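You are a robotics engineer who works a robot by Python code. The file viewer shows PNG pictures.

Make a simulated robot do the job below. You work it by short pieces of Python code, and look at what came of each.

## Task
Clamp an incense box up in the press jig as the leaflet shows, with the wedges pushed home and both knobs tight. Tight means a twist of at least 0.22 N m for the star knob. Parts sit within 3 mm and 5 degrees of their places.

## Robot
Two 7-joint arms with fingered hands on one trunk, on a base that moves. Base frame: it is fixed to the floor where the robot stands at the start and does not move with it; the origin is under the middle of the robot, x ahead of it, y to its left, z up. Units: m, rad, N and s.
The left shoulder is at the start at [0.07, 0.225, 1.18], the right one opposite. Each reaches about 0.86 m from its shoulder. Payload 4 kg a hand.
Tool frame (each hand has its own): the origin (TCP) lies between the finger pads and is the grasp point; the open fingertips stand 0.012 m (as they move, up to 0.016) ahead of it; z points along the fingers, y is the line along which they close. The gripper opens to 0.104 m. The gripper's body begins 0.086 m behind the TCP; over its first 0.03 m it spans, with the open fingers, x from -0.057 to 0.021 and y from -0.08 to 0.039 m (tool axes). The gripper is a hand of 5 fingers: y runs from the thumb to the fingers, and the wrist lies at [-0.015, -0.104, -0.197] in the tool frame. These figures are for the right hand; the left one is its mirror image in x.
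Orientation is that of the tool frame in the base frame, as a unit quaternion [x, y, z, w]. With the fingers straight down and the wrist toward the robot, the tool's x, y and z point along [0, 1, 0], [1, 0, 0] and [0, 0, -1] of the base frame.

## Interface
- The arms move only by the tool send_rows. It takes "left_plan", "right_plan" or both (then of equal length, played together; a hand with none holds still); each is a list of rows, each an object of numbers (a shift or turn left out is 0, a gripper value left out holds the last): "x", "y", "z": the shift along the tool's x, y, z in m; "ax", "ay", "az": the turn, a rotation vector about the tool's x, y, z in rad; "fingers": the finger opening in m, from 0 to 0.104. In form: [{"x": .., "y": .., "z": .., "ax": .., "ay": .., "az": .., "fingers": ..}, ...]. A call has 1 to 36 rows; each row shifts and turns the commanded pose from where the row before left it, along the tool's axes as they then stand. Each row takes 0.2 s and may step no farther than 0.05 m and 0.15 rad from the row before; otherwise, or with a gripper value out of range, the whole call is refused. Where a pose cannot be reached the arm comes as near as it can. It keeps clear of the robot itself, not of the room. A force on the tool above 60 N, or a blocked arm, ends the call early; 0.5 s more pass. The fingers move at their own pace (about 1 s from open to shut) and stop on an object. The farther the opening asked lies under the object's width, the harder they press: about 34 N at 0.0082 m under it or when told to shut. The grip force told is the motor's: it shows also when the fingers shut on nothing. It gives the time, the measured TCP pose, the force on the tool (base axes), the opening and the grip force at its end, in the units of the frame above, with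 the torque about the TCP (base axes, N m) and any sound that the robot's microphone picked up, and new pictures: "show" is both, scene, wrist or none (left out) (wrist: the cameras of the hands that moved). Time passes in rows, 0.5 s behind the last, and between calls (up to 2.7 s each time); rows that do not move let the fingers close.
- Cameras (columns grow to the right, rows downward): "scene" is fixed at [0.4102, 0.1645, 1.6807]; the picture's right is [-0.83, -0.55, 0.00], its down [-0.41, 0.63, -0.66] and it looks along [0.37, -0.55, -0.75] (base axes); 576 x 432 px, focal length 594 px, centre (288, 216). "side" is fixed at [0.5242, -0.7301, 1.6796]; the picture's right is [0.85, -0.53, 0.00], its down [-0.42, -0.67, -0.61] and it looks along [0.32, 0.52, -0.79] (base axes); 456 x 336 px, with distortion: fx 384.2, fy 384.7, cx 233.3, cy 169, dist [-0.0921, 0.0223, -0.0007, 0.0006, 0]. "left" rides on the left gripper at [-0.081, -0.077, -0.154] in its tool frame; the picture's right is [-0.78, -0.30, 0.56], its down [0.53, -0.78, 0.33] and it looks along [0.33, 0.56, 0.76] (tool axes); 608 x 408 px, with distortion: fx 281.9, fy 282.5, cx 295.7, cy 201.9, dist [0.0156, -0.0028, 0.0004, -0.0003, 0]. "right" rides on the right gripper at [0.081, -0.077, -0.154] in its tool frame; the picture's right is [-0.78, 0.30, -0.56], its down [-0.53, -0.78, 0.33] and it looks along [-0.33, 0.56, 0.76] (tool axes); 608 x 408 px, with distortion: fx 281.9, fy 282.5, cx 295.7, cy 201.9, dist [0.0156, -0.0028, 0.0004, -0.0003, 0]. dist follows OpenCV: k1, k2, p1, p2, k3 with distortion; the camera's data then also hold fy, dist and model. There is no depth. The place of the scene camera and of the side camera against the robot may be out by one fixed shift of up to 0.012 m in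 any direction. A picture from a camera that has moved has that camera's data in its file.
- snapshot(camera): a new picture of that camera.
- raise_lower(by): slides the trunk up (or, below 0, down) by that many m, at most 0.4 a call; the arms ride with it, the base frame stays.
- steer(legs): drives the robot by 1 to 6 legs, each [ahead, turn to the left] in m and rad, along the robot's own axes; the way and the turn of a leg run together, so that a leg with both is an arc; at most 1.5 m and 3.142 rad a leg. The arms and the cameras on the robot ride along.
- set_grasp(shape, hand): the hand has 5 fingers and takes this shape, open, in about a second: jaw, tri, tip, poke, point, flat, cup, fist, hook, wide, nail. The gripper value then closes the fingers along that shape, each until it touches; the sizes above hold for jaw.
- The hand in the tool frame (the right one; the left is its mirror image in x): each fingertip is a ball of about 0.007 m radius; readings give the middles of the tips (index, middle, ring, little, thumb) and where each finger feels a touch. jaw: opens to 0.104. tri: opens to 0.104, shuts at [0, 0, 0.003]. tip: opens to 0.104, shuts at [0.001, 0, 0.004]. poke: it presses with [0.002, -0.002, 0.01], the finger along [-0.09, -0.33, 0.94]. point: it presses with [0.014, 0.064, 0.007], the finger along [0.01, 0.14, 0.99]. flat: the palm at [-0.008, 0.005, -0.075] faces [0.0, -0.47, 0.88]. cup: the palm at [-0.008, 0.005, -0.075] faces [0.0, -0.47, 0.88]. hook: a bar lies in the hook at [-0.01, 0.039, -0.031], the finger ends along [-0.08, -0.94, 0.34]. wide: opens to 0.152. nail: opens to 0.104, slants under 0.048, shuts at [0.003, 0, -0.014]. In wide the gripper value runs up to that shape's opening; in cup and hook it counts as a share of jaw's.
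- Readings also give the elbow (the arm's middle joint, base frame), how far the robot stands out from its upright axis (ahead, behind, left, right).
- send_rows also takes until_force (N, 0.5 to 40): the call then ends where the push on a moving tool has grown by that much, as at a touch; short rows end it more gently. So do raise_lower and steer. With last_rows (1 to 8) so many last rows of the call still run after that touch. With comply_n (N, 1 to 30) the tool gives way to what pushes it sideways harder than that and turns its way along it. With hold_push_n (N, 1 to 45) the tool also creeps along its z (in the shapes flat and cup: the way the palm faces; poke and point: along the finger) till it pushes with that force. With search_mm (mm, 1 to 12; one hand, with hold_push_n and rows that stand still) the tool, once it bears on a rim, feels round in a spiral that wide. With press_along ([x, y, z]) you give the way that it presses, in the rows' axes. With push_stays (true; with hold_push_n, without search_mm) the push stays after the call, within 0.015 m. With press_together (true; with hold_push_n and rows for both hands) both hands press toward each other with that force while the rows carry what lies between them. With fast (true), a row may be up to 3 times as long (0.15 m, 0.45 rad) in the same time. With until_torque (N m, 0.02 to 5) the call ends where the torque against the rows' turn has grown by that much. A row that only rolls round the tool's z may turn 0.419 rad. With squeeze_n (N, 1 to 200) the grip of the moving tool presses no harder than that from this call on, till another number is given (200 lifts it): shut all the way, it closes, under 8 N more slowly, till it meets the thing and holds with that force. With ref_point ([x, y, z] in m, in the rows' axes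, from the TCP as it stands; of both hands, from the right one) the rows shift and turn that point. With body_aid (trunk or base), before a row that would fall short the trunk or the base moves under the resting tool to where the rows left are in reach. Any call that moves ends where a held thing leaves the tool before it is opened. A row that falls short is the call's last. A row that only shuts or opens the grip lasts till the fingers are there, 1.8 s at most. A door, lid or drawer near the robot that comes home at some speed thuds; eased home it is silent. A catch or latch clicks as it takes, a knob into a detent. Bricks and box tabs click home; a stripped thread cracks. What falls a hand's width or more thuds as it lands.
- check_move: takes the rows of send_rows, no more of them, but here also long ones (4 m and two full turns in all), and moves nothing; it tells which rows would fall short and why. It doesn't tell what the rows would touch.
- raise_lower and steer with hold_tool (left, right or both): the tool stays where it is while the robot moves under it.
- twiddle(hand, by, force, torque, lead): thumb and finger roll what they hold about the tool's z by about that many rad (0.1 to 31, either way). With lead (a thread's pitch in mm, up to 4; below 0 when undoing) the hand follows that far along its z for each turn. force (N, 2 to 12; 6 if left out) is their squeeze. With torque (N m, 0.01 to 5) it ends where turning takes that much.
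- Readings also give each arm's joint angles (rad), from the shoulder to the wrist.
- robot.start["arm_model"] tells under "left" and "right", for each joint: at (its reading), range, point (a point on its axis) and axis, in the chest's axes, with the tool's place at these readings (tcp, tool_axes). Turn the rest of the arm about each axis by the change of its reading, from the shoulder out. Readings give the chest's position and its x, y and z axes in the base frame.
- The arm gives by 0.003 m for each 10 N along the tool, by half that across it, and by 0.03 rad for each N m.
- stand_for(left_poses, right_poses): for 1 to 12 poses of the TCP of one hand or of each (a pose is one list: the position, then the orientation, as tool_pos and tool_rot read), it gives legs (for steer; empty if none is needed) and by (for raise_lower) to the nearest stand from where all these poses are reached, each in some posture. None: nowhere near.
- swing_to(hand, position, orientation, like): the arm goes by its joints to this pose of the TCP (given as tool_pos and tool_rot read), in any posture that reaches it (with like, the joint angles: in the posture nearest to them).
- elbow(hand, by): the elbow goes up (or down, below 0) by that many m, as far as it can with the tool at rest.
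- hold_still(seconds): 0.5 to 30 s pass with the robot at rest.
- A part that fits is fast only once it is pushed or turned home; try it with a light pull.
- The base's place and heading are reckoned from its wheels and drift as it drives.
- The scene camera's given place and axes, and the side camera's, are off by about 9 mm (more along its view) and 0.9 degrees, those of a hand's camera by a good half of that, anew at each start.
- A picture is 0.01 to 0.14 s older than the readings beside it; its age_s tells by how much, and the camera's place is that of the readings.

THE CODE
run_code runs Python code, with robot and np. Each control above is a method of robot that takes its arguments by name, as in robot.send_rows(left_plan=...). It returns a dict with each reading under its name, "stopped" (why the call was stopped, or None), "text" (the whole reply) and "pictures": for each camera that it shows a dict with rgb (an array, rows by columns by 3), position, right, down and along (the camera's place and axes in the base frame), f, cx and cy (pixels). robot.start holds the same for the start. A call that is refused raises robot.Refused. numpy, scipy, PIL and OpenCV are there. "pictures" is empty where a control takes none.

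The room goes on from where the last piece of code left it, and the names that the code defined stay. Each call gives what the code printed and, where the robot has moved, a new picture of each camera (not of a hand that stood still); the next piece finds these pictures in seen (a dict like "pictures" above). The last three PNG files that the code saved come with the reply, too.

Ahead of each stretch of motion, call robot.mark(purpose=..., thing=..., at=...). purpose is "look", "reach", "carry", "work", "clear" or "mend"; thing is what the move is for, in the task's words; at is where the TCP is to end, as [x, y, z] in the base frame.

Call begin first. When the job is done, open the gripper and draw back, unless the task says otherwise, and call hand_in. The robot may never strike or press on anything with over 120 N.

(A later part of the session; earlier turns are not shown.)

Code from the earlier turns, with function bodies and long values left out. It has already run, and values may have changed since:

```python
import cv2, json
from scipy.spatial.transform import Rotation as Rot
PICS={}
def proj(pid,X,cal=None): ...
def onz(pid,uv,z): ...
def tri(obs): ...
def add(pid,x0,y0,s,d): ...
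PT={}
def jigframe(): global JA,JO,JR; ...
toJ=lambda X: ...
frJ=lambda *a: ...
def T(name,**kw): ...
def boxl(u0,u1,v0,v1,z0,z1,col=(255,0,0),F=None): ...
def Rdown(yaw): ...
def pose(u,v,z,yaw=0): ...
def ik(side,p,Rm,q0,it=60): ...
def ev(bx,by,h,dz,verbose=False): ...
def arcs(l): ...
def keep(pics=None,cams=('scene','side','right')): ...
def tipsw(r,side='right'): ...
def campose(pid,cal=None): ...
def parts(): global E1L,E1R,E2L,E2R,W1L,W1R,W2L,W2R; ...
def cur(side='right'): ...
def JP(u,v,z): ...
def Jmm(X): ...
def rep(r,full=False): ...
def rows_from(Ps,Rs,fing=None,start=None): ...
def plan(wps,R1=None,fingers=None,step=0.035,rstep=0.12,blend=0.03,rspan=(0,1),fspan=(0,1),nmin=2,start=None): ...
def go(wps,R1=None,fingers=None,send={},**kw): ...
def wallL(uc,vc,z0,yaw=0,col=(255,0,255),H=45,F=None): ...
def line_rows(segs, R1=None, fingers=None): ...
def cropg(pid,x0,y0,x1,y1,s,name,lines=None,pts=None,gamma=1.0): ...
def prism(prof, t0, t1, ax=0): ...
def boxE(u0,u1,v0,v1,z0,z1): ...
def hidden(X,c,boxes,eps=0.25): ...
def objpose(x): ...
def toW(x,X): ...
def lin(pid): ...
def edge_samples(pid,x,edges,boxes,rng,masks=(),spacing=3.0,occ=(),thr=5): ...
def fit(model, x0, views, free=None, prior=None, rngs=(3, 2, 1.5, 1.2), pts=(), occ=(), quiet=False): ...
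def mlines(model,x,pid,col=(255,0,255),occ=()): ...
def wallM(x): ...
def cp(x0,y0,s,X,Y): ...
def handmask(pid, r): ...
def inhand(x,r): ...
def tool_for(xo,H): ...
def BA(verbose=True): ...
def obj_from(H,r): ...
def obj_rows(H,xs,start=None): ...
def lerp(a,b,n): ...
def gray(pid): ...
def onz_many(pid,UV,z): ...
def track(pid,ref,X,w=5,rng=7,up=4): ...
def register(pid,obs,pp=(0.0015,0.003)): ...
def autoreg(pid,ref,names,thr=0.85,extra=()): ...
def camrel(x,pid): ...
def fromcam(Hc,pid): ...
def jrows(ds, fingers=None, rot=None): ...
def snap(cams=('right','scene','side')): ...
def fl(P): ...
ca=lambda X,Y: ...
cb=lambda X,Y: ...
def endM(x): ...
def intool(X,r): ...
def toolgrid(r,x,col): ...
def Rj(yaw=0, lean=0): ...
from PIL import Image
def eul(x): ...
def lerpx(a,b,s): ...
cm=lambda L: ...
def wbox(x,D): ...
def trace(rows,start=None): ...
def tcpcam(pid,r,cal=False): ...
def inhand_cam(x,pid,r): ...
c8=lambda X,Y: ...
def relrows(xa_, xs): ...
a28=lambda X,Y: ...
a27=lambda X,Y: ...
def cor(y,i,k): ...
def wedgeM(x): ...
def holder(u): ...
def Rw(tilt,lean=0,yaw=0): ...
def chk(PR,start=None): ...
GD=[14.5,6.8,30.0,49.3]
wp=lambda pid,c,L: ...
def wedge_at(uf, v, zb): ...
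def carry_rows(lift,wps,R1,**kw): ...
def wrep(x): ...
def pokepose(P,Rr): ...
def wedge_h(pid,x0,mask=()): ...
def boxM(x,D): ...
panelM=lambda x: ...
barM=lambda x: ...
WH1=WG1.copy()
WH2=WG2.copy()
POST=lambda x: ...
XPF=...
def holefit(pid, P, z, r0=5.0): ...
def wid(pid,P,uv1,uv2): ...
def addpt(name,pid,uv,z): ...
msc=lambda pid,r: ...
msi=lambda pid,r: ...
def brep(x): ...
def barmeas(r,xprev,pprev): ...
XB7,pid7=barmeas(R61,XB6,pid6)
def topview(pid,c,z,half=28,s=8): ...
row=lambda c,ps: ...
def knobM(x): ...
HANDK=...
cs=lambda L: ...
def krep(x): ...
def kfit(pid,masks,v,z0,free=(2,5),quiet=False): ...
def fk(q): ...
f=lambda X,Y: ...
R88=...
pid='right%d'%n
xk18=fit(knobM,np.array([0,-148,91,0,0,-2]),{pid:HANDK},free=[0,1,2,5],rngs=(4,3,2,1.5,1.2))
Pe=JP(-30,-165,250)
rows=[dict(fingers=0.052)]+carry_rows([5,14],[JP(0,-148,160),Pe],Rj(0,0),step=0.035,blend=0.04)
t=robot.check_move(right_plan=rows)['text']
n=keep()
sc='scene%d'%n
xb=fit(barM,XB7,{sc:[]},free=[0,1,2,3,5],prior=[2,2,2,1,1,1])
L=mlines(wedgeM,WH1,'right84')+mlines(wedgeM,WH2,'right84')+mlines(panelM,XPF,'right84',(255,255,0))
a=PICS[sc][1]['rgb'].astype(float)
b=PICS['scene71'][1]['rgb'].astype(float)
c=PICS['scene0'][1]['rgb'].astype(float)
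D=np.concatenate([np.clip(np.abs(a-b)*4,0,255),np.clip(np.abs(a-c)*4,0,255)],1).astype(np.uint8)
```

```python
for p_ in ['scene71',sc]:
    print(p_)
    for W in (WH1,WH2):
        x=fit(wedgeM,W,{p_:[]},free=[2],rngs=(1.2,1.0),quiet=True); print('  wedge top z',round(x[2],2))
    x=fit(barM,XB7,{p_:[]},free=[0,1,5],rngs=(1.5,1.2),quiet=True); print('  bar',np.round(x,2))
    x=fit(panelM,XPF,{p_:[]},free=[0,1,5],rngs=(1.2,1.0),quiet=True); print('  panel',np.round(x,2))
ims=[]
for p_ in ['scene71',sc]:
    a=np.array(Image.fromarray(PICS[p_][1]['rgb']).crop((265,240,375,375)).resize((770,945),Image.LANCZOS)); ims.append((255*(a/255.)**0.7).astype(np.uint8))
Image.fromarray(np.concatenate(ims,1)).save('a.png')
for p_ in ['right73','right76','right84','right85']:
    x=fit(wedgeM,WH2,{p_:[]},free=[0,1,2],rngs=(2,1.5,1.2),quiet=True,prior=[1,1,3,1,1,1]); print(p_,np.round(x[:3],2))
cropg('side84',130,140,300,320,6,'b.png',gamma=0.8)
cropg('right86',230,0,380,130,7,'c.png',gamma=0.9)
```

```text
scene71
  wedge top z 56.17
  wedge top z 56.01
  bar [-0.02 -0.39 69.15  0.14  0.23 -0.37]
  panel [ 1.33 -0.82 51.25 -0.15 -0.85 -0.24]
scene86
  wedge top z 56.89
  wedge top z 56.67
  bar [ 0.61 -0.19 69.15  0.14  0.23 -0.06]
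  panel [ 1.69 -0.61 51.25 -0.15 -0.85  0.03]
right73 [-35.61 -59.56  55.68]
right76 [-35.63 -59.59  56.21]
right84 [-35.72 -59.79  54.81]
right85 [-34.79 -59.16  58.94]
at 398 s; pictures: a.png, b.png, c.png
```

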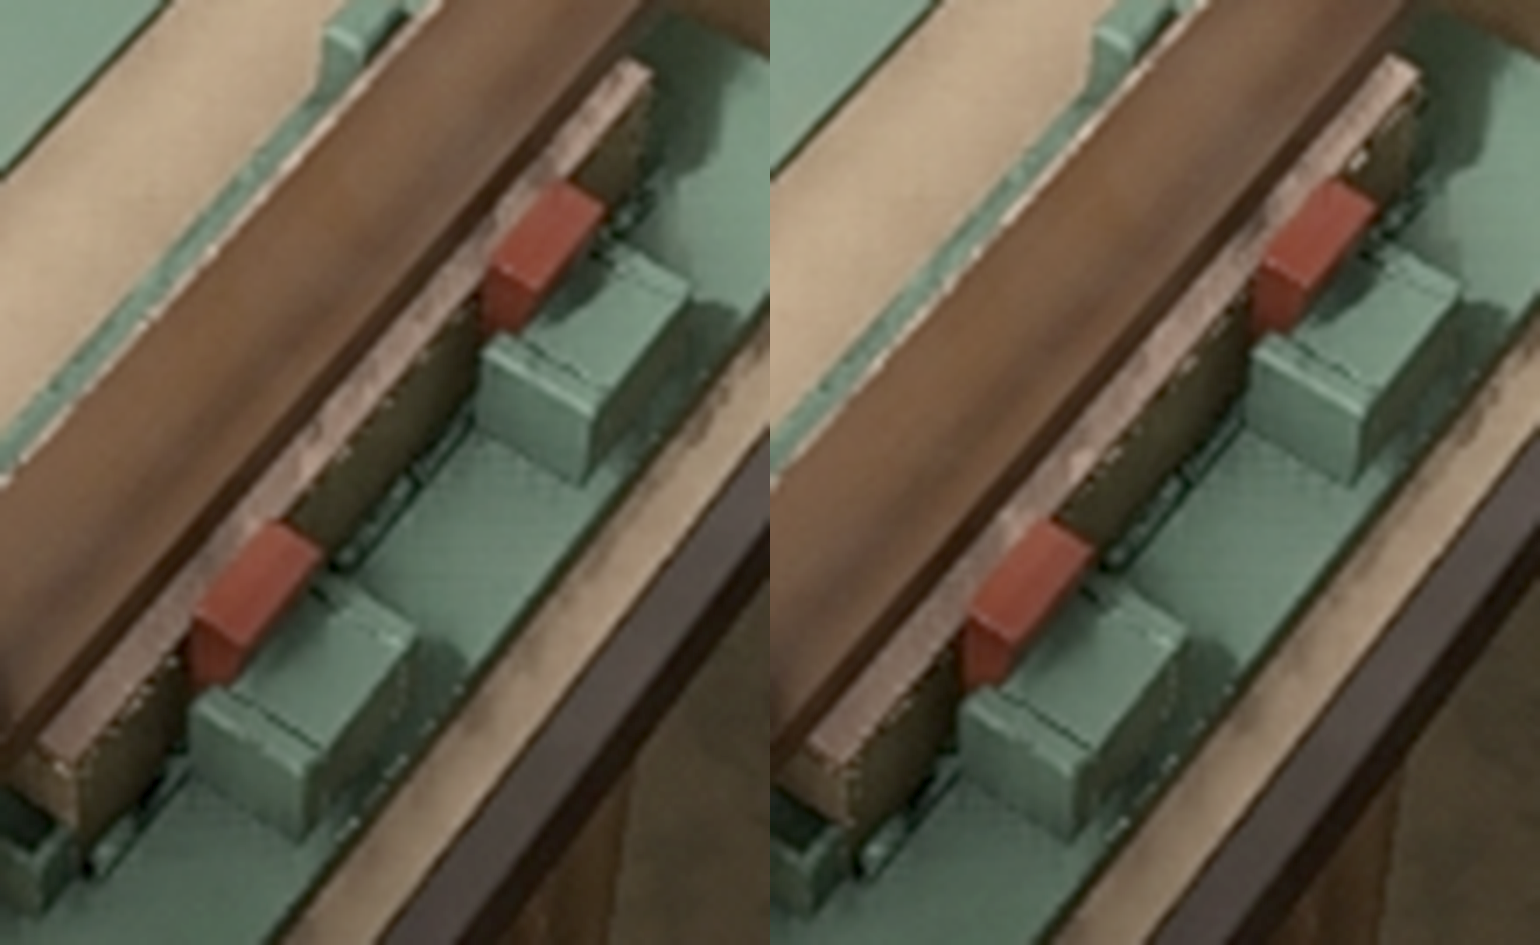

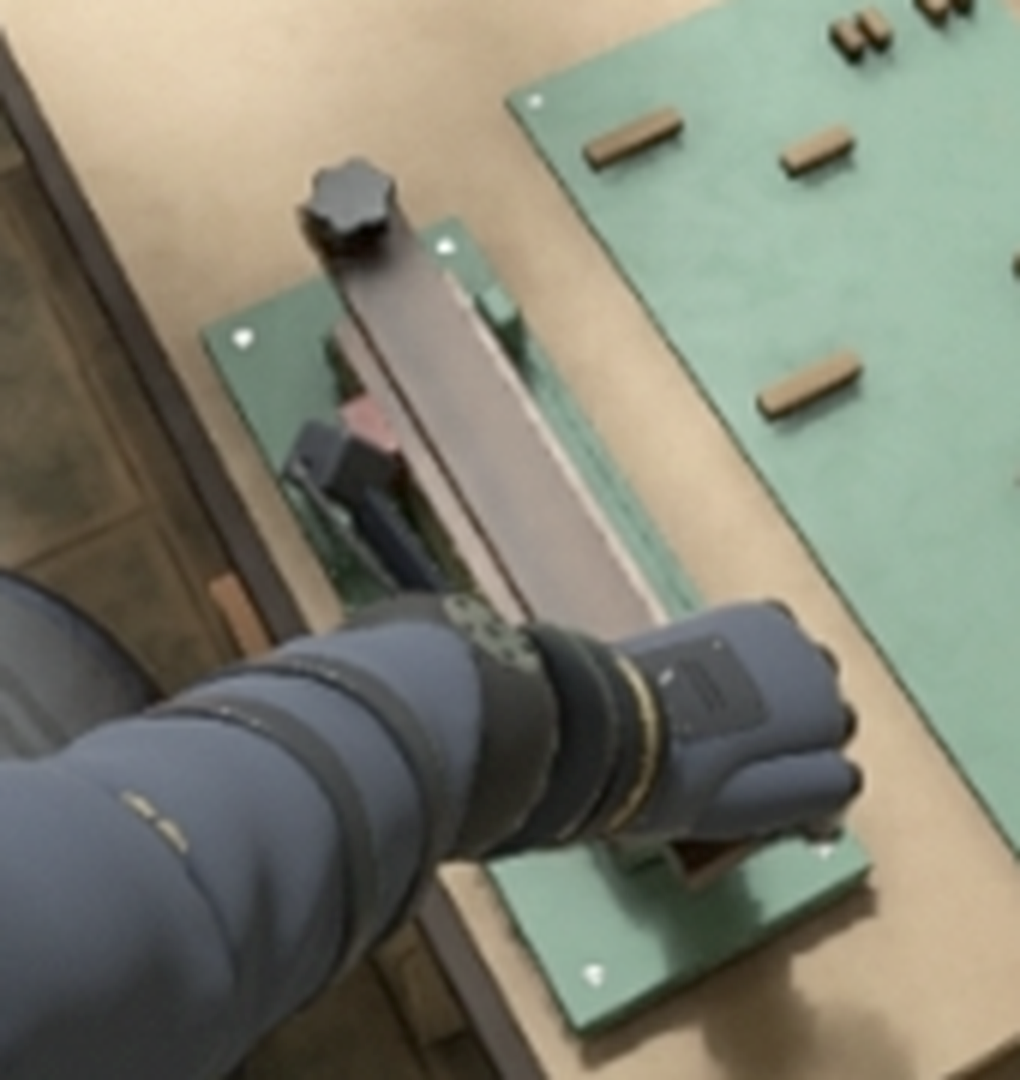

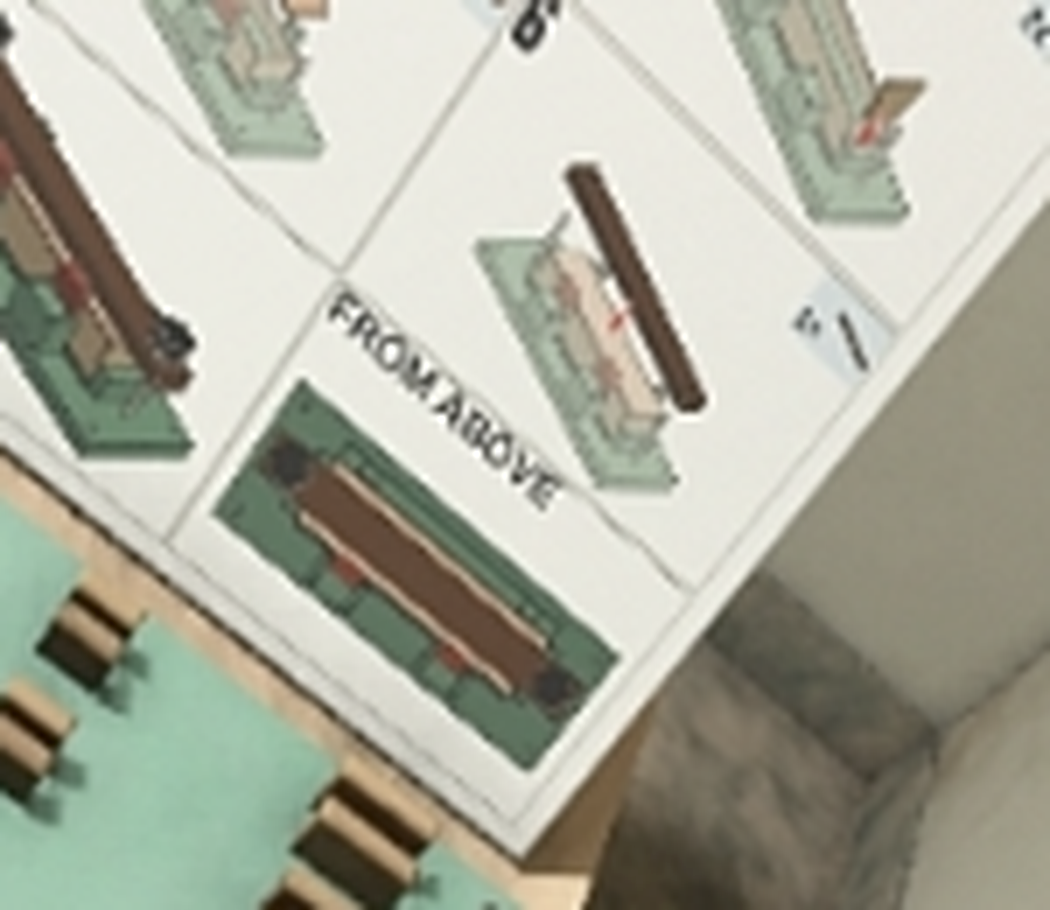

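```python
ids=[k for k in PICS if k.startswith('scene') and int(k[5:])>=44]
def redmask(p_,W):
    E,Bx=wedgeM(W); q=proj(p_,toW(W,np.array(E).reshape(-1,3))); x0,y0=np.floor(q.min(0)).astype(int)-3; x1,y1=np.ceil(q.max(0)).astype(int)+3
    a=PICS[p_][1]['rgb'][y0:y1,x0:x1].astype(float); red=np.clip((a[...,0]/(a[...,1]+a[...,2]+8)-0.75)/0.35,0,1)
    yy,xx=np.mgrid[y0:y1,x0:x1]; S=red.sum()+1e-9
    return round(S,1),round((red*xx).sum()/S,2),round((red*yy).sum()/S,2)
for p_ in ids:
    out=[]
    for W in (WH1,WH2):
        try: z=round(fit(wedgeM,W,{p_:[]},free=[2],rngs=(1.2,1.0),quiet=True)[2],2)
        except Exception as e: z=None
        out.append((z,)+tuple(float(v) for v in redmask(p_,W)))
    print(p_,[tuple(float(v) if v is not None else None for v in o) for o in out])
```

```text
scene44 [(56.7, 229.8, 299.98, 325.58), (56.18, 170.4, 339.89, 277.6)]
scene45 [(56.73, 228.8, 300.05, 325.4), (55.58, 118.4, 338.15, 279.88)]
scene49 [(55.77, 222.4, 299.81, 325.8), (56.24, 191.6, 340.83, 276.18)]
scene50 [(55.72, 223.7, 299.75, 325.91), (56.4, 197.1, 340.75, 275.98)]
scene52 [(56.21, 274.4, 299.17, 324.47), (55.14, 105.7, 341.74, 275.6)]
scene53 [(56.07, 259.0, 299.5, 325.01), (55.46, 64.4, 342.96, 275.3)]
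scene55 [(56.06, 234.7, 299.78, 325.5), (53.87, 37.0, 343.71, 275.24)]
scene56 [(56.1, 234.5, 299.79, 325.46), (55.97, 202.0, 341.02, 276.1)]
scene57 [(56.14, 233.0, 299.67, 325.59), (55.89, 200.7, 341.06, 276.05)]
scene58 [(56.52, 265.4, 298.95, 324.5), (56.21, 164.2, 341.7, 275.41)]
scene59 [(56.54, 254.6, 299.09, 324.76), (55.71, 170.0, 341.0, 275.78)]
scene60 [(56.56, 259.9, 298.93, 324.62), (55.86, 172.2, 340.8, 275.95)]
scene61 [(56.17, 269.9, 298.84, 324.22), (53.98, 62.8, 343.06, 275.65)]
scene62 [(56.16, 273.2, 298.72, 324.16), (55.96, 228.1, 340.48, 275.16)]
scene63 [(56.07, 270.9, 298.81, 324.19), (56.09, 226.2, 340.6, 275.08)]
scene64 [(58.71, 192.1, 299.45, 324.54), (56.5, 0.0, 0.0, 0.0)]
scene65 [(57.92, 171.3, 299.79, 324.24), (56.5, 0.0, 0.0, 0.0)]
scene66 [(57.19, 165.8, 299.78, 324.11), (56.5, 0.0, 0.0, 0.0)]
scene67 [(57.69, 173.0, 299.83, 324.07), (62.34, 0.0, 0.0, 0.0)]
scene68 [(56.45, 177.5, 299.57, 324.57), (63.41, 0.0, 0.0, 0.0)]
scene70 [(56.99, 176.7, 299.57, 324.47), (56.5, 0.0, 0.0, 0.0)]
scene71 [(56.17, 269.4, 298.8, 324.17), (56.01, 232.2, 340.45, 274.97)]
scene72 [(56.06, 270.5, 298.69, 324.19), (55.98, 228.4, 340.54, 275.08)]
scene73 [(56.07, 270.8, 298.8, 324.18), (56.04, 230.0, 340.55, 275.15)]
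scene74 [(56.16, 273.0, 298.74, 324.14), (56.0, 229.7, 340.57, 275.06)]
scene75 [(56.35, 266.5, 298.87, 324.14), (56.15, 232.2, 340.42, 275.06)]
scene76 [(56.81, 272.3, 298.9, 324.01), (56.4, 226.4, 340.58, 275.2)]
scene77 [(56.82, 271.2, 298.91, 324.03), (56.42, 227.6, 340.49, 275.17)]
scene78 [(54.99, 136.1, 298.81, 326.61), (57.04, 0.0, 0.0, 0.0)]
scene80 [(51.98, 0.0, 0.0, 0.0), (56.41, 197.6, 341.61, 275.11)]
scene81 [(56.93, 199.5, 299.42, 324.04), (57.07, 211.7, 340.2, 275.32)]
scene83 [(56.5, 0.0, 0.0, 0.0), (56.56, 188.3, 341.95, 274.7)]
scene84 [(57.03, 269.7, 299.17, 324.09), (56.55, 225.8, 340.58, 275.18)]
scene85 [(56.95, 272.0, 299.05, 324.15), (56.59, 224.3, 340.69, 275.22)]
scene86 [(56.89, 270.7, 299.06, 324.05), (56.67, 224.6, 340.76, 275.06)]
at 398 s; pictures: none, as the robot has not moved
```

```python
def wshift(pa,pb,W,blk):
    # shift of the wedge's top corners against nearby points of the fixed block, from picture pa to pb
    def trk(X):
        t=track(pb,pa,X,w=5,rng=5,up=8); return None if t is None or t[1]<0.85 else t[0]-proj(pb,X)[0]
    a,b,w,Hh=GD; C=[toW(W,(su*a/2,sv*w/2,0))[0] for su in(-1,1) for sv in(-1,1)]
    db=[d for d in map(trk,blk) if d is not None]; dc=[d for d in map(trk,C) if d is not None]
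    if not db or not dc: print(pa,pb,'no'); return
    d=np.median(dc,0)-np.median(db,0); X=np.mean(C,0)
    Jm=np.array([proj(pb,X+JR[:,k]*0.001)[0]-proj(pb,X)[0] for k in range(3)]).T
    print(pa,pb,'px',np.round(d,2),'corners',np.round(dc,1).tolist(),'block',np.round(db,1).tolist(),'\n    px per mm u,v,z',np.round(Jm.T,2).tolist(),' as (u,z):',np.round(np.linalg.solve(Jm[:,[0,2]],d),2))
BLK2=[PT['BRL'],PT['BRR'],PT['A5'],JP(-66,-45,33.5),JP(-66,-75,33.5),JP(-66,-36,32)]
for pa,pb in [('right73','right74'),('right74','right75'),('right74','right76'),('right77','right84'),('right84','right85')]: wshift(pa,pb,WH2,BLK2)
BLK1=[PT['BLL'],PT['A3'],PT['A1'],JP(-66,75,33.5)]
for pa,pb in [('right64','right69'),('right69','right78'),('right79','right82')]: wshift(pa,pb,WH1,BLK1)
ims=[]
for p_ in ['right74','right76']:
    q=proj(p_,toW(WH2,(0,0,-8)))[0]; x0,y0=int(q[0])-45,int(q[1])-40
    ims.append(np.array(Image.fromarray(PICS[p_][1]['rgb']).crop((x0,y0,x0+90,y0+90)).resize((810,810),Image.LANCZOS)))
Image.fromarray(np.concatenate(ims,1)).save('a.png')
ims=[]
for p_ in ['right77','right84']:
    x0,y0=75,200
    ims.append(np.array(Image.fromarray(PICS[p_][1]['rgb']).crop((x0,y0,x0+90,y0+90)).resize((810,810),Image.LANCZOS)))
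Image.fromarray(np.concatenate(ims,1)).save('b.png')
```

```text
right73 right74 px [-0.06  0.12] corners [[0.0, 0.1], [0.0, 0.2], [-0.1, 0.1], [-0.1, 0.0]] block [[0.0, 0.0], [-0.4, 0.1], [0.0, 0.0], [0.0, 0.0], [0.0, 0.0], [0.0, -0.2]] 
    px per mm u,v,z [[1.35, -0.82], [-1.08, -1.17], [0.22, -0.53]]  as (u,z): [-0.01 -0.22]
right74 right75 px [ 0.06 -0.06] corners [[0.0, -0.1], [0.1, 0.1], [0.2, -0.2], [-0.1, -0.1]] block [[0.1, -0.1], [0.0, 0.0], [0.1, 0.0], [-0.1, -0.1], [0.0, -0.1], [-0.1, 0.2]] 
    px per mm u,v,z [[1.39, -0.82], [-1.1, -1.2], [0.22, -0.56]]  as (u,z): [0.04 0.06]
right74 right76 px [ 0.19 -0.19] corners [[0.2, -0.1], [0.2, 0.0], [0.6, -0.5], [0.4, -0.5]] block [[0.2, -0.2], [0.4, -0.1], [0.1, 0.0], [0.0, -0.1], [0.1, -0.1], [-0.1, 0.1]] 
    px per mm u,v,z [[1.39, -0.83], [-1.11, -1.21], [0.22, -0.56]]  as (u,z): [0.11 0.18]
right77 right84 px [-0.38  0.31] corners [[0.1, 1.4], [0.8, 1.5], [-0.2, 1.5], [0.5, 2.2]] block [[0.8, 1.6], [0.6, 1.5], [0.4, 0.4], [1.4, 1.1], [0.5, 0.6], [1.8, 1.2]] 
    px per mm u,v,z [[1.09, -1.47], [-1.71, -0.84], [0.16, -0.39]]  as (u,z): [-0.5   1.09]
right84 right85 px [ 0.25 -0.94] corners [[0.4, -3.4], [0.5, -4.1], [0.6, -4.5]] block [[1.9, 0.2], [0.2, -3.1], [0.2, -3.9], [0.2, -3.2]] 
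    px per mm u,v,z [[0.81, -1.75], [-1.94, -0.49], [0.15, -0.25]]  as (u,z): [ 1.22 -4.78]
right64 right69 px [ 0.75 -0.25] corners [[0.8, 0.4], [0.4, 0.2], [0.5, 0.4]] block [[-0.4, 2.8], [-0.2, 0.0], [0.4, 0.6]] 
    px per mm u,v,z [[0.46, -1.35], [-0.9, -0.69], [0.85, 0.14]]  as (u,z): [0.26 0.74]
right69 right78 px [0.62 0.5 ] corners [[0.9, -0.5]] block [[0.0, -0.2], [0.5, -1.8]] 
    px per mm u,v,z [[0.29, -1.34], [-0.9, -0.48], [0.84, 0.1]]  as (u,z): [-0.31  0.85]
right79 right82 px [-0.06 -1.25] corners [[-0.1, -1.1]] block [[-0.2, 0.1], [0.0, 0.1], [0.0, 0.0], [-0.1, 0.1]] 
    px per mm u,v,z [[1.55, -0.7], [-0.2, -1.92], [0.66, 0.38]]  as (u,z): [ 0.76 -1.88]
at 398 s; pictures: a.png, b.png
```

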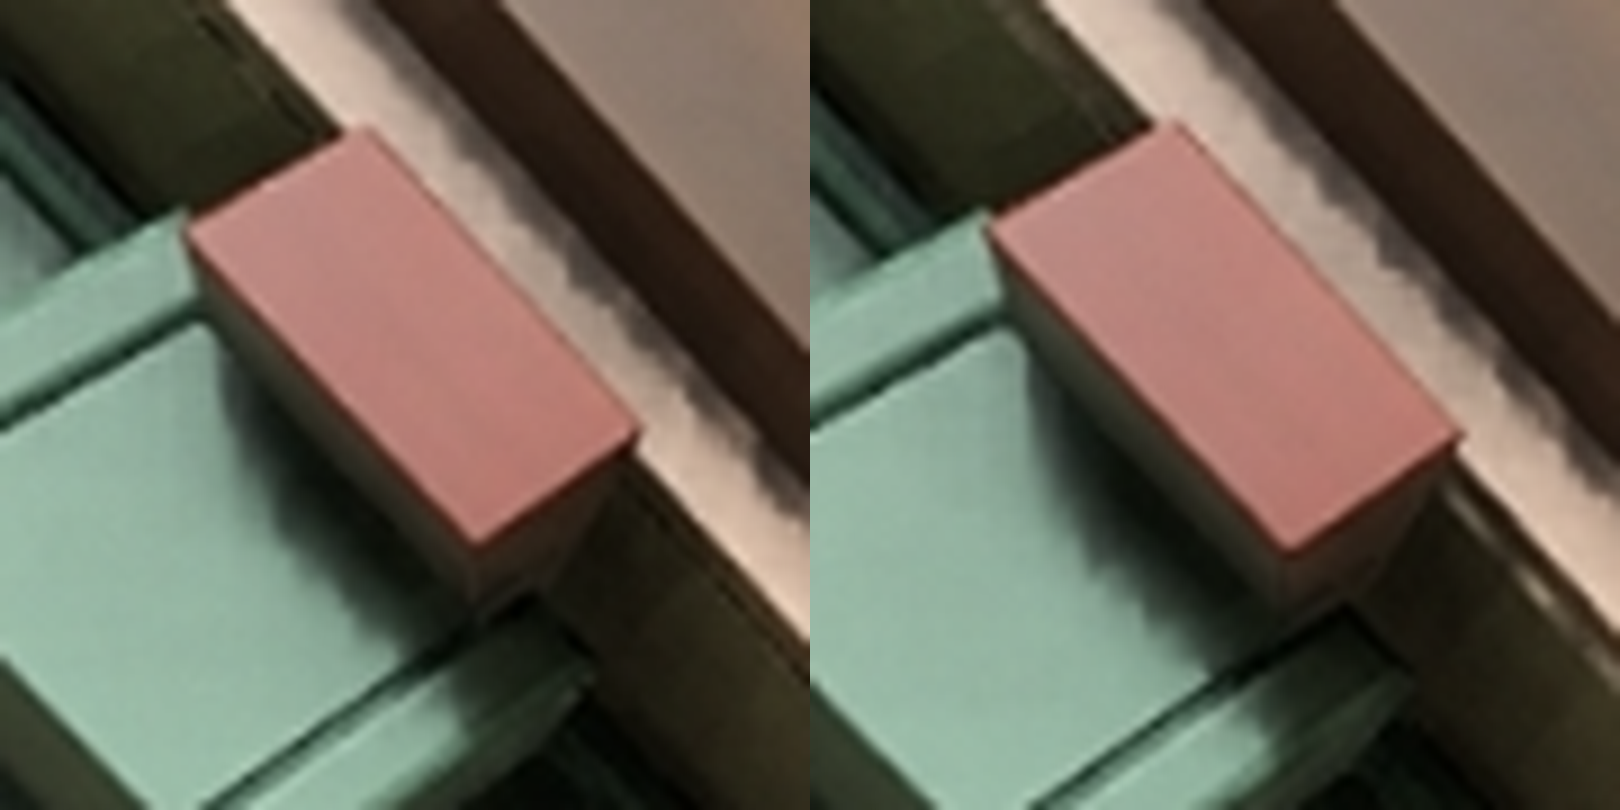

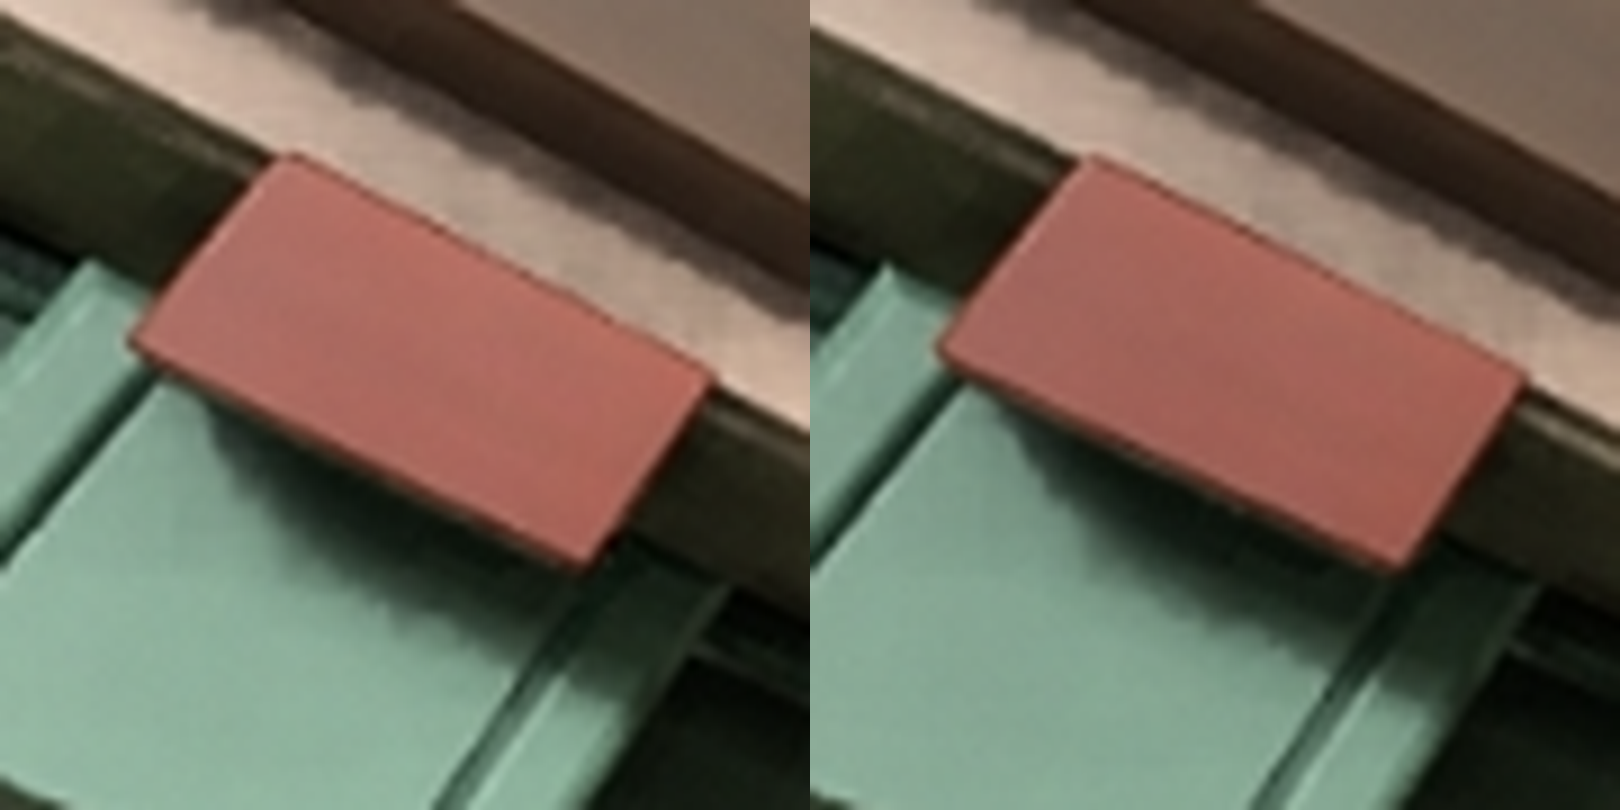

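```python
extra=[robot.snapshot(camera='scene')['pictures']['scene']['rgb'].astype(float) for i in range(6)]
A=np.mean([PICS[p_][1]['rgb'].astype(float) for p_ in ['scene62','scene63','scene71','scene72','scene73','scene74']],0)
B=np.mean(extra+[PICS[p_][1]['rgb'].astype(float) for p_ in ['scene84','scene85','scene86']],0)
PICS['sceneA']=('scene',dict(PICS['scene72'][1],rgb=A.round().astype(np.uint8))); PICS['sceneB']=('scene',dict(PICS['scene86'][1],rgb=B.round().astype(np.uint8)))
ims=[]
for W in (WH1,WH2):
    q=proj('sceneA',toW(W,(0,0,-8)))[0]; x0,y0=int(q[0])-18,int(q[1])-20; row=[]
    for I in (255*(A/255)**0.7,255*(B/255)**0.7,np.clip(128+(B-A)*8,0,255)):
        row.append(np.array(Image.fromarray(I.astype(np.uint8)).crop((x0,y0,x0+36,y0+40)).resize((504,560),Image.BICUBIC)))
    ims.append(np.concatenate(row,1))
Image.fromarray(np.concatenate(ims,0)).save('a.png')
from scipy.ndimage import shift as ndshift
def lk(X,w=3):
    q=proj('sceneA',X)[0]-0.5; x0,y0=int(round(q[0])),int(round(q[1])); sl=np.s_[y0-w:y0+w+1,x0-w:x0+w+1]
    M=(A+B)/2; gy,gx=np.gradient(M,axis=(0,1)); Jm=np.c_[gx[sl].ravel(),gy[sl].ravel(),M[sl].ravel()]
    return -np.linalg.lstsq(Jm,(B-A)[sl].ravel(),rcond=None)[0][:2]
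a,b,w,Hh=GD
for W in (WH1,WH2):
    X=toW(W,(0,0,0))[0]; print('px/mm',np.round([proj('sceneA',X+JR[:,k]*0.001)[0]-proj('sceneA',X)[0] for k in range(3)],2).tolist())
    for nm,o in [('near-left',(-a/2,w/2,0)),('near-right',(-a/2,-w/2,0)),('far-left',(a/2,w/2,0)),('far-right',(a/2,-w/2,0))]: print('  ',nm,np.round(lk(toW(W,o)[0]),2))
for k in ['A1','A2','A5','J2','J4']: print(k,np.round(lk(PT[k]),2))
```

```text
px/mm [[-0.51, -0.32], [-0.37, 0.44], [0.01, -0.33]]
   near-left [ 0.16 -0.34]
   near-right [ 0.1  -0.36]
   far-left [ 0.06 -0.13]
   far-right [ 0.19 -0.34]
px/mm [[-0.5, -0.28], [-0.32, 0.39], [0.04, -0.35]]
   near-left [ 0.21 -0.4 ]
   near-right [ 0.16 -0.25]
   far-left [ 0.01 -0.48]
   far-right [-0.71 -0.26]
A1 [-0.    0.01]
A2 [0.05 0.01]
A5 [0.03 0.02]
J2 [0.01 0.01]
J4 [ 0.   -0.01]
at 401 s; pictures: a.png
```

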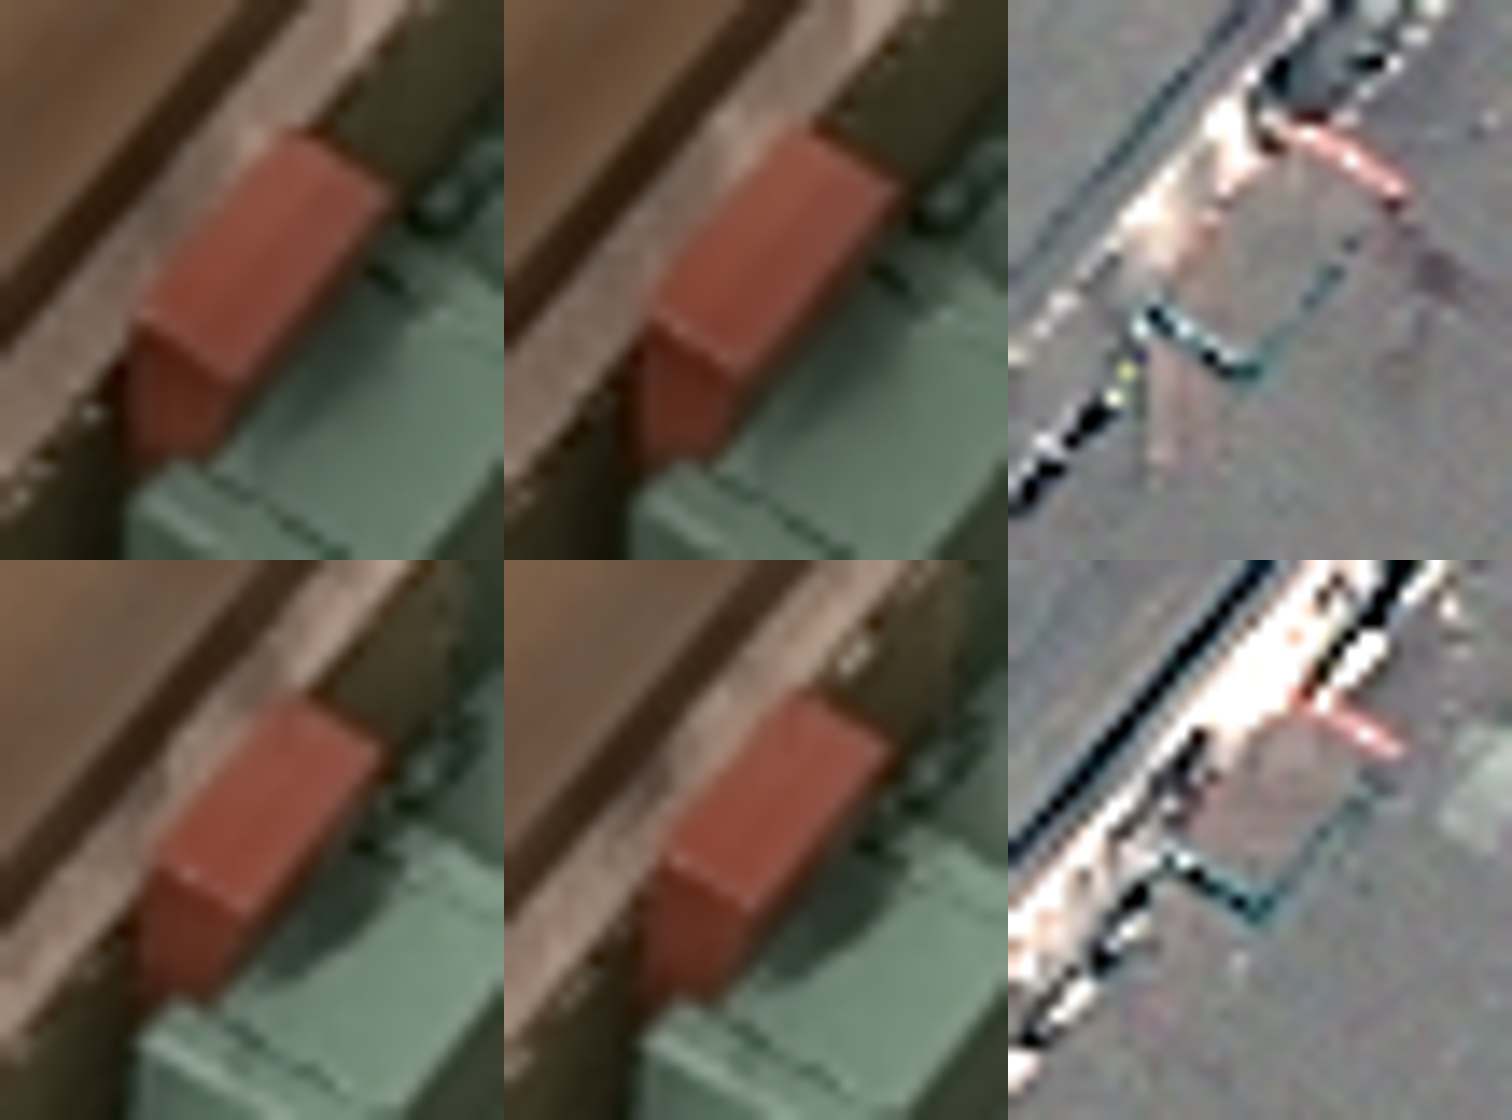

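```python
ids=[k for k in PICS if k.startswith('scene') and k[5:].isdigit() and 34<=int(k[5:])<=52]; print(ids,GD)
print([k for k in PICS if k[0]!='s' and k[5:].isdigit() and 34<=int(k[5:])<=52])
import re
G=globals()
for k in sorted(G,key=lambda s:(len(s),s)):
    if re.fullmatch(r'R\d+[a-z]?',k) and isinstance(G[k],dict) and 'time' in G[k] and 85<G[k]['time']<165:
        r=G[k]; print(k,r['time'],r['right_shape'],np.round(Jmm(np.array(r['right_tool_pos'])),1),r['right_contact_force'],r['right_opening'],(r['stopped'] or '')[:50],[l for l in r['text'].split('\n') if 'sound' in l or 'went' in l or 'crept' in l])
tiles=[]
for p_ in ids:
    a=np.array(Image.fromarray(PICS[p_][1]['rgb']).crop((280,255,360,345)).resize((320,360),Image.LANCZOS)); a=np.ascontiguousarray((255*(a/255.)**0.7).astype(np.uint8)); cv2.putText(a,p_,(5,20),0,0.6,(255,255,0),2); tiles.append(a)
while len(tiles)%5: tiles.append(np.zeros_like(tiles[0]))
Image.fromarray(np.concatenate([np.concatenate(tiles[i:i+5],1) for i in range(0,len(tiles),5)],0)).save('a.png')
print([k for k in G if re.match(r'(x|X|W)[wWgG]',k)])
```

```text
['scene34', 'scene35', 'scene36', 'scene37', 'scene39', 'scene40', 'scene41', 'scene42', 'scene44', 'scene45', 'scene49', 'scene50', 'scene52'] [14.5, 6.8, 30.0, 49.3]
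['right34', 'right35', 'right36', 'right37', 'right38', 'right39', 'right40', 'right41', 'right42', 'right43', 'right44', 'right45', 'right46', 'right47', 'right48', 'right49', 'right50', 'right51', 'right52']
R29 87.4 tip [ -12.4 -118.1   94.8] [-0.5, 1.0, 0.7] 0.0018  []
R30 88.9 tip [ -12.1 -117.3   70.2] [-0.6, -0.4, -0.3] 0.0023  []
R31 92.7 tip [ -11.1 -118.5   39.8] [0.9, 0.3, 0.8] 0.0023 stopped in row 16 (right hand): the force on the t []
R33 100.1 tip [ 334.9 -182.2   60.4] [0.1, 0.0, -0.1] 0.0308  []
R34 102.5 tip [ 335.2 -180.1   36. ] [0.3, 0.0, -0.7] 0.0112  []
R35 107.2 tip [-35.2  59.7  98.6] [0.6, -0.2, -0.4] 0.011  []
R36 108.7 tip [-36.2  63.2  81.8] [0.2, -0.6, 0.0] 0.011  []
R37 111.2 tip [-35.2  61.5  58.4] [0.7, -0.9, 0.6] 0.011  []
R38 113.5 tip [-33.2  59.   82.7] [-0.1, -0.8, 0.3] 0.0281  []
R39 116.8 tip [ 285.8 -179.6   62.6] [0.4, -0.3, 0.5] 0.0281  []
R40 119.5 tip [ 284.1 -179.2   33.6] [-0.6, 0.4, -0.3] 0.0096  []
R41 123.5 tip [-36.2 -59.6  98.7] [-0.5, 0.2, 0.4] 0.0092  []
R42 125.0 tip [-35.2 -57.   81.8] [-0.4, -0.1, -0.7] 0.0092  []
R43 127.4 tip [-36.6 -58.2  58.3] [0.2, 0.3, 0.4] 0.0092  []
R44 131.8 poke [-34.6 -61.8  86.2] [-0.9, 0.3, 0.6] 0.0  []
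R45 135.5 poke [-41.8 -62.1  65.4] [-1.1, -1.8, 5.4] 0.0 stopped in row 16 (right hand): the force on the t []
R46 137.2 poke [-44.  -63.6  64.8] [-5.6, -4.3, 38.1] 0.0  []
R47 139.4 poke [-38.9  57.8  69. ] [-0.3, -0.2, 0.3] 0.0  []
R48 141.2 poke [-38.4  57.6  64. ] [-4.5, -6.2, 37.4] 0.0  []
R49 145.5 tri [151.5 101.1  41.3] [0.5, 0.7, 0.9] 0.0961  []
R50 147.3 tri [151.1 101.9   7.9] [-1.1, 0.2, -0.4] 0.067  []
R51 148.6 tri [151.3 102.    8. ] [0.1, 0.7, 0.0] 0.0526  []
R52 151.9 tri [ 0.8  0.9 69.1] [1.5, 0.2, -1.5] 0.0519  []
R53 154.0 tri [ 1.8  1.5 55.2] [-0.8, -0.5, -0.9] 0.0519 stopped in row 8 (right hand): the force on the to []
R54 155.4 tri [ 2.1  1.  50.8] [-0.6, 0.1, 0.4] 0.0518  []
R56 160.6 tri [230.2  29.6  47.7] [-0.1, 1.2, 0.9] 0.0521  []
R57 163.4 tri [229.3  30.   14.7] [0.6, 0.2, 0.6] 0.0335  []
['xw2', 'xw', 'xg1', 'xg2', 'xg', 'WG1', 'WG2']
at 401 s; pictures: a.png
```

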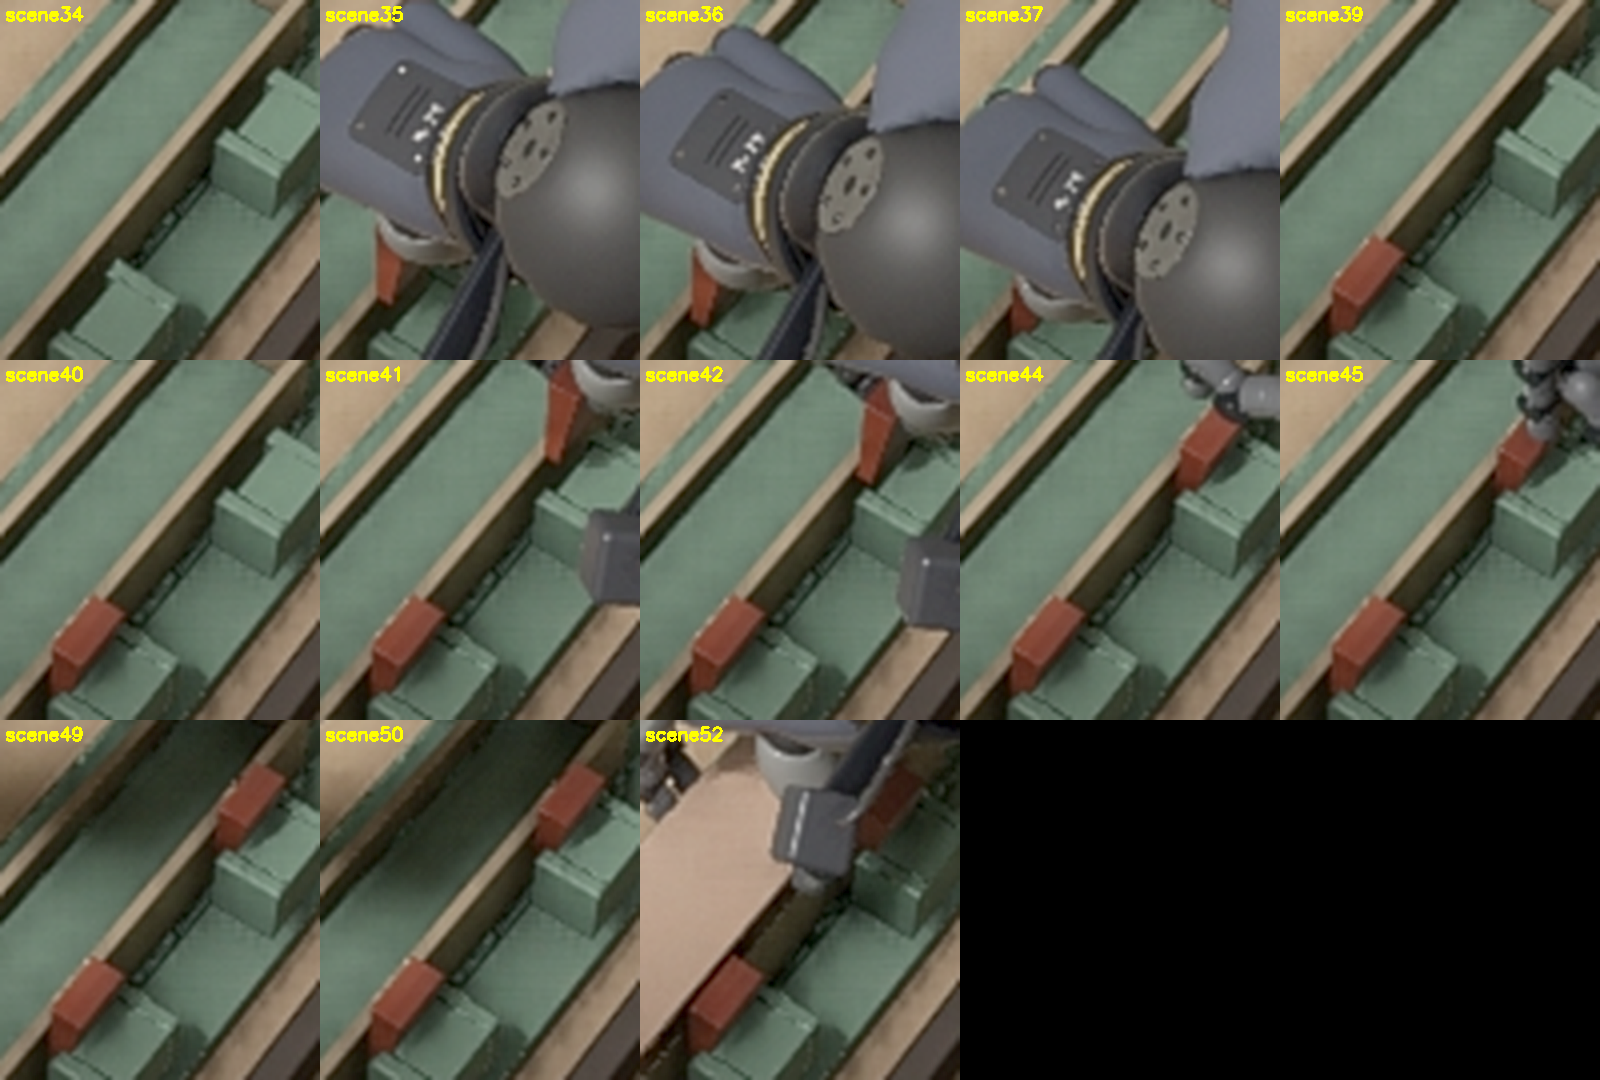

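```python
avg=lambda L:np.mean([PICS[p_][1]['rgb'].astype(float) for p_ in L],0)
S0=avg(['scene39','scene40','scene41','scene42','scene44','scene45']); S1=avg(['scene49','scene50']); S2=A.copy(); S3=B.copy()
def lk2(I,K,X,w=3):
    q=proj('sceneA',X)[0]-0.5; x0,y0=int(round(q[0])),int(round(q[1])); sl=np.s_[y0-w:y0+w+1,x0-w:x0+w+1]
    M=(I+K)/2; gy,gx=np.gradient(M,axis=(0,1)); Jm=np.c_[gx[sl].ravel(),gy[sl].ravel(),M[sl].ravel()]
    return -np.linalg.lstsq(Jm,(K-I)[sl].ravel(),rcond=None)[0][:2]
for nm,I,K in [('set->pressed',S0,S1),('pressed->bar on',S1,S2),('bar on->now',S2,S3),('set->now',S0,S3)]:
    print(nm,[np.round(lk2(I,K,toW(WH1,o)[0]),2) for o in [(-a_/2,15,0),(-a_/2,-15,0)] for a_ in [14.5]] if 0 else [np.round(lk2(I,K,toW(WH1,o)[0]),2).tolist() for o in [(-7.2,15,0),(-7.2,-15,0)]])
S4=avg(['scene44'])
for nm,I,K in [('W2 set->pressed',S4,S1),('pressed->bar on',S1,S2),('bar on->now',S2,S3),('set->now',S4,S3)]:
    print(nm,[np.round(lk2(I,K,toW(WH2,o)[0]),2).tolist() for o in [(-7.2,15,0)]])
q=proj('sceneA',toW(WH1,(0,0,-8)))[0]; x0,y0=int(q[0])-18,int(q[1])-20; row=[]
for I in (np.clip(128+(S1-S0)*8,0,255),np.clip(128+(S3-S0)*8,0,255),np.clip(128+(S3-S2)*8,0,255)):
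    row.append(np.array(Image.fromarray(I.astype(np.uint8)).crop((x0,y0,x0+36,y0+40)).resize((504,560),Image.BICUBIC)))
Image.fromarray(np.concatenate(row,1)).save('a.png')
for k in ['R44','R45','R46','R47','R48']:
    r=globals()[k]; p=np.array(r['right_tool_pos']); R=Rot.from_quat(r['right_tool_rot'])
    print(k,np.round(np.degrees((R*Rdown(0).inv()).as_rotvec()@JR),1),'tip',np.round(Jmm(p+R.apply([0.002,-0.002,0.01])),1),r['right_fingertips'],r.get('right_touch'),r['right_joint angles'])
```

```text
set->pressed [[-0.17, 0.47], [-0.1, 0.51]]
pressed->bar on [[-0.08, -0.0], [0.01, -0.03]]
bar on->now [[0.16, -0.34], [0.1, -0.36]]
set->now [[-0.13, 0.16], [0.02, 0.13]]
W2 set->pressed [[-0.06, 0.24]]
pressed->bar on [[0.07, -0.08]]
bar on->now [[0.21, -0.4]]
set->now [[-0.02, 0.07]]
R44 [  1.6 -16.2   0.1] tip [-33.7 -59.5  76.1] [[0.0021, 0.0046, 0.004], [-0.009, -0.003, -0.0443], [-0.0251, -0.0071, -0.049], [-0.0384, -0.0093, -0.055], [0.0117, 0.0012, -0.0367]] None [0.515, 1.67, -1.904, 2.288, -0.864, -1.054, 2.403]
R45 [  2.3 -16.9   0. ] tip [-40.8 -59.7  55.4] [[0.0017, 0.0023, 0.0031], [-0.0089, -0.0036, -0.0466], [-0.0249, -0.007, -0.0544], [-0.037, -0.0082, -0.0608], [0.0058, -0.0024, -0.0415]] [[0.0046, 0.0039, 0.0101], None, None, None, None] [0.48, 1.602, -1.925, 2.225, -0.913, -1.107, 2.464]
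R46 [  2.  -18.2  -0.3] tip [-42.8 -61.2  54.8] [[0.0017, 0.0023, 0.0031], [-0.0089, -0.0036, -0.0466], [-0.0249, -0.007, -0.0544], [-0.037, -0.0082, -0.0608], [0.0058, -0.0024, -0.0415]] [[0.0056, 0.0057, 0.0109], None, None, None, None] [0.468, 1.583, -1.929, 2.208, -0.932, -1.136, 2.478]
R47 [  1.9 -16.6  -0. ] tip [-38.   60.1  58.9] [[0.0018, 0.0002, 0.0031], [-0.0089, -0.0036, -0.0466], [-0.0249, -0.007, -0.0544], [-0.037, -0.0082, -0.0608], [0.0058, -0.0024, -0.0415]] None [0.482, 1.286, -1.827, 2.367, -0.661, -1.414, 2.121]
R48 [  2.5 -17.9  -0.2] tip [-37.2  60.1  54. ] [[0.0019, -0.0014, 0.0009], [-0.0089, -0.0036, -0.0466], [-0.0249, -0.007, -0.0544], [-0.037, -0.0082, -0.0608], [0.0061, -0.0036, -0.0411]] [[0.0054, 0.0033, 0.0103], None, None, None, None] [0.466, 1.272, -1.82, 2.334, -0.691, -1.41, 2.149]
at 401 s; pictures: a.png
```

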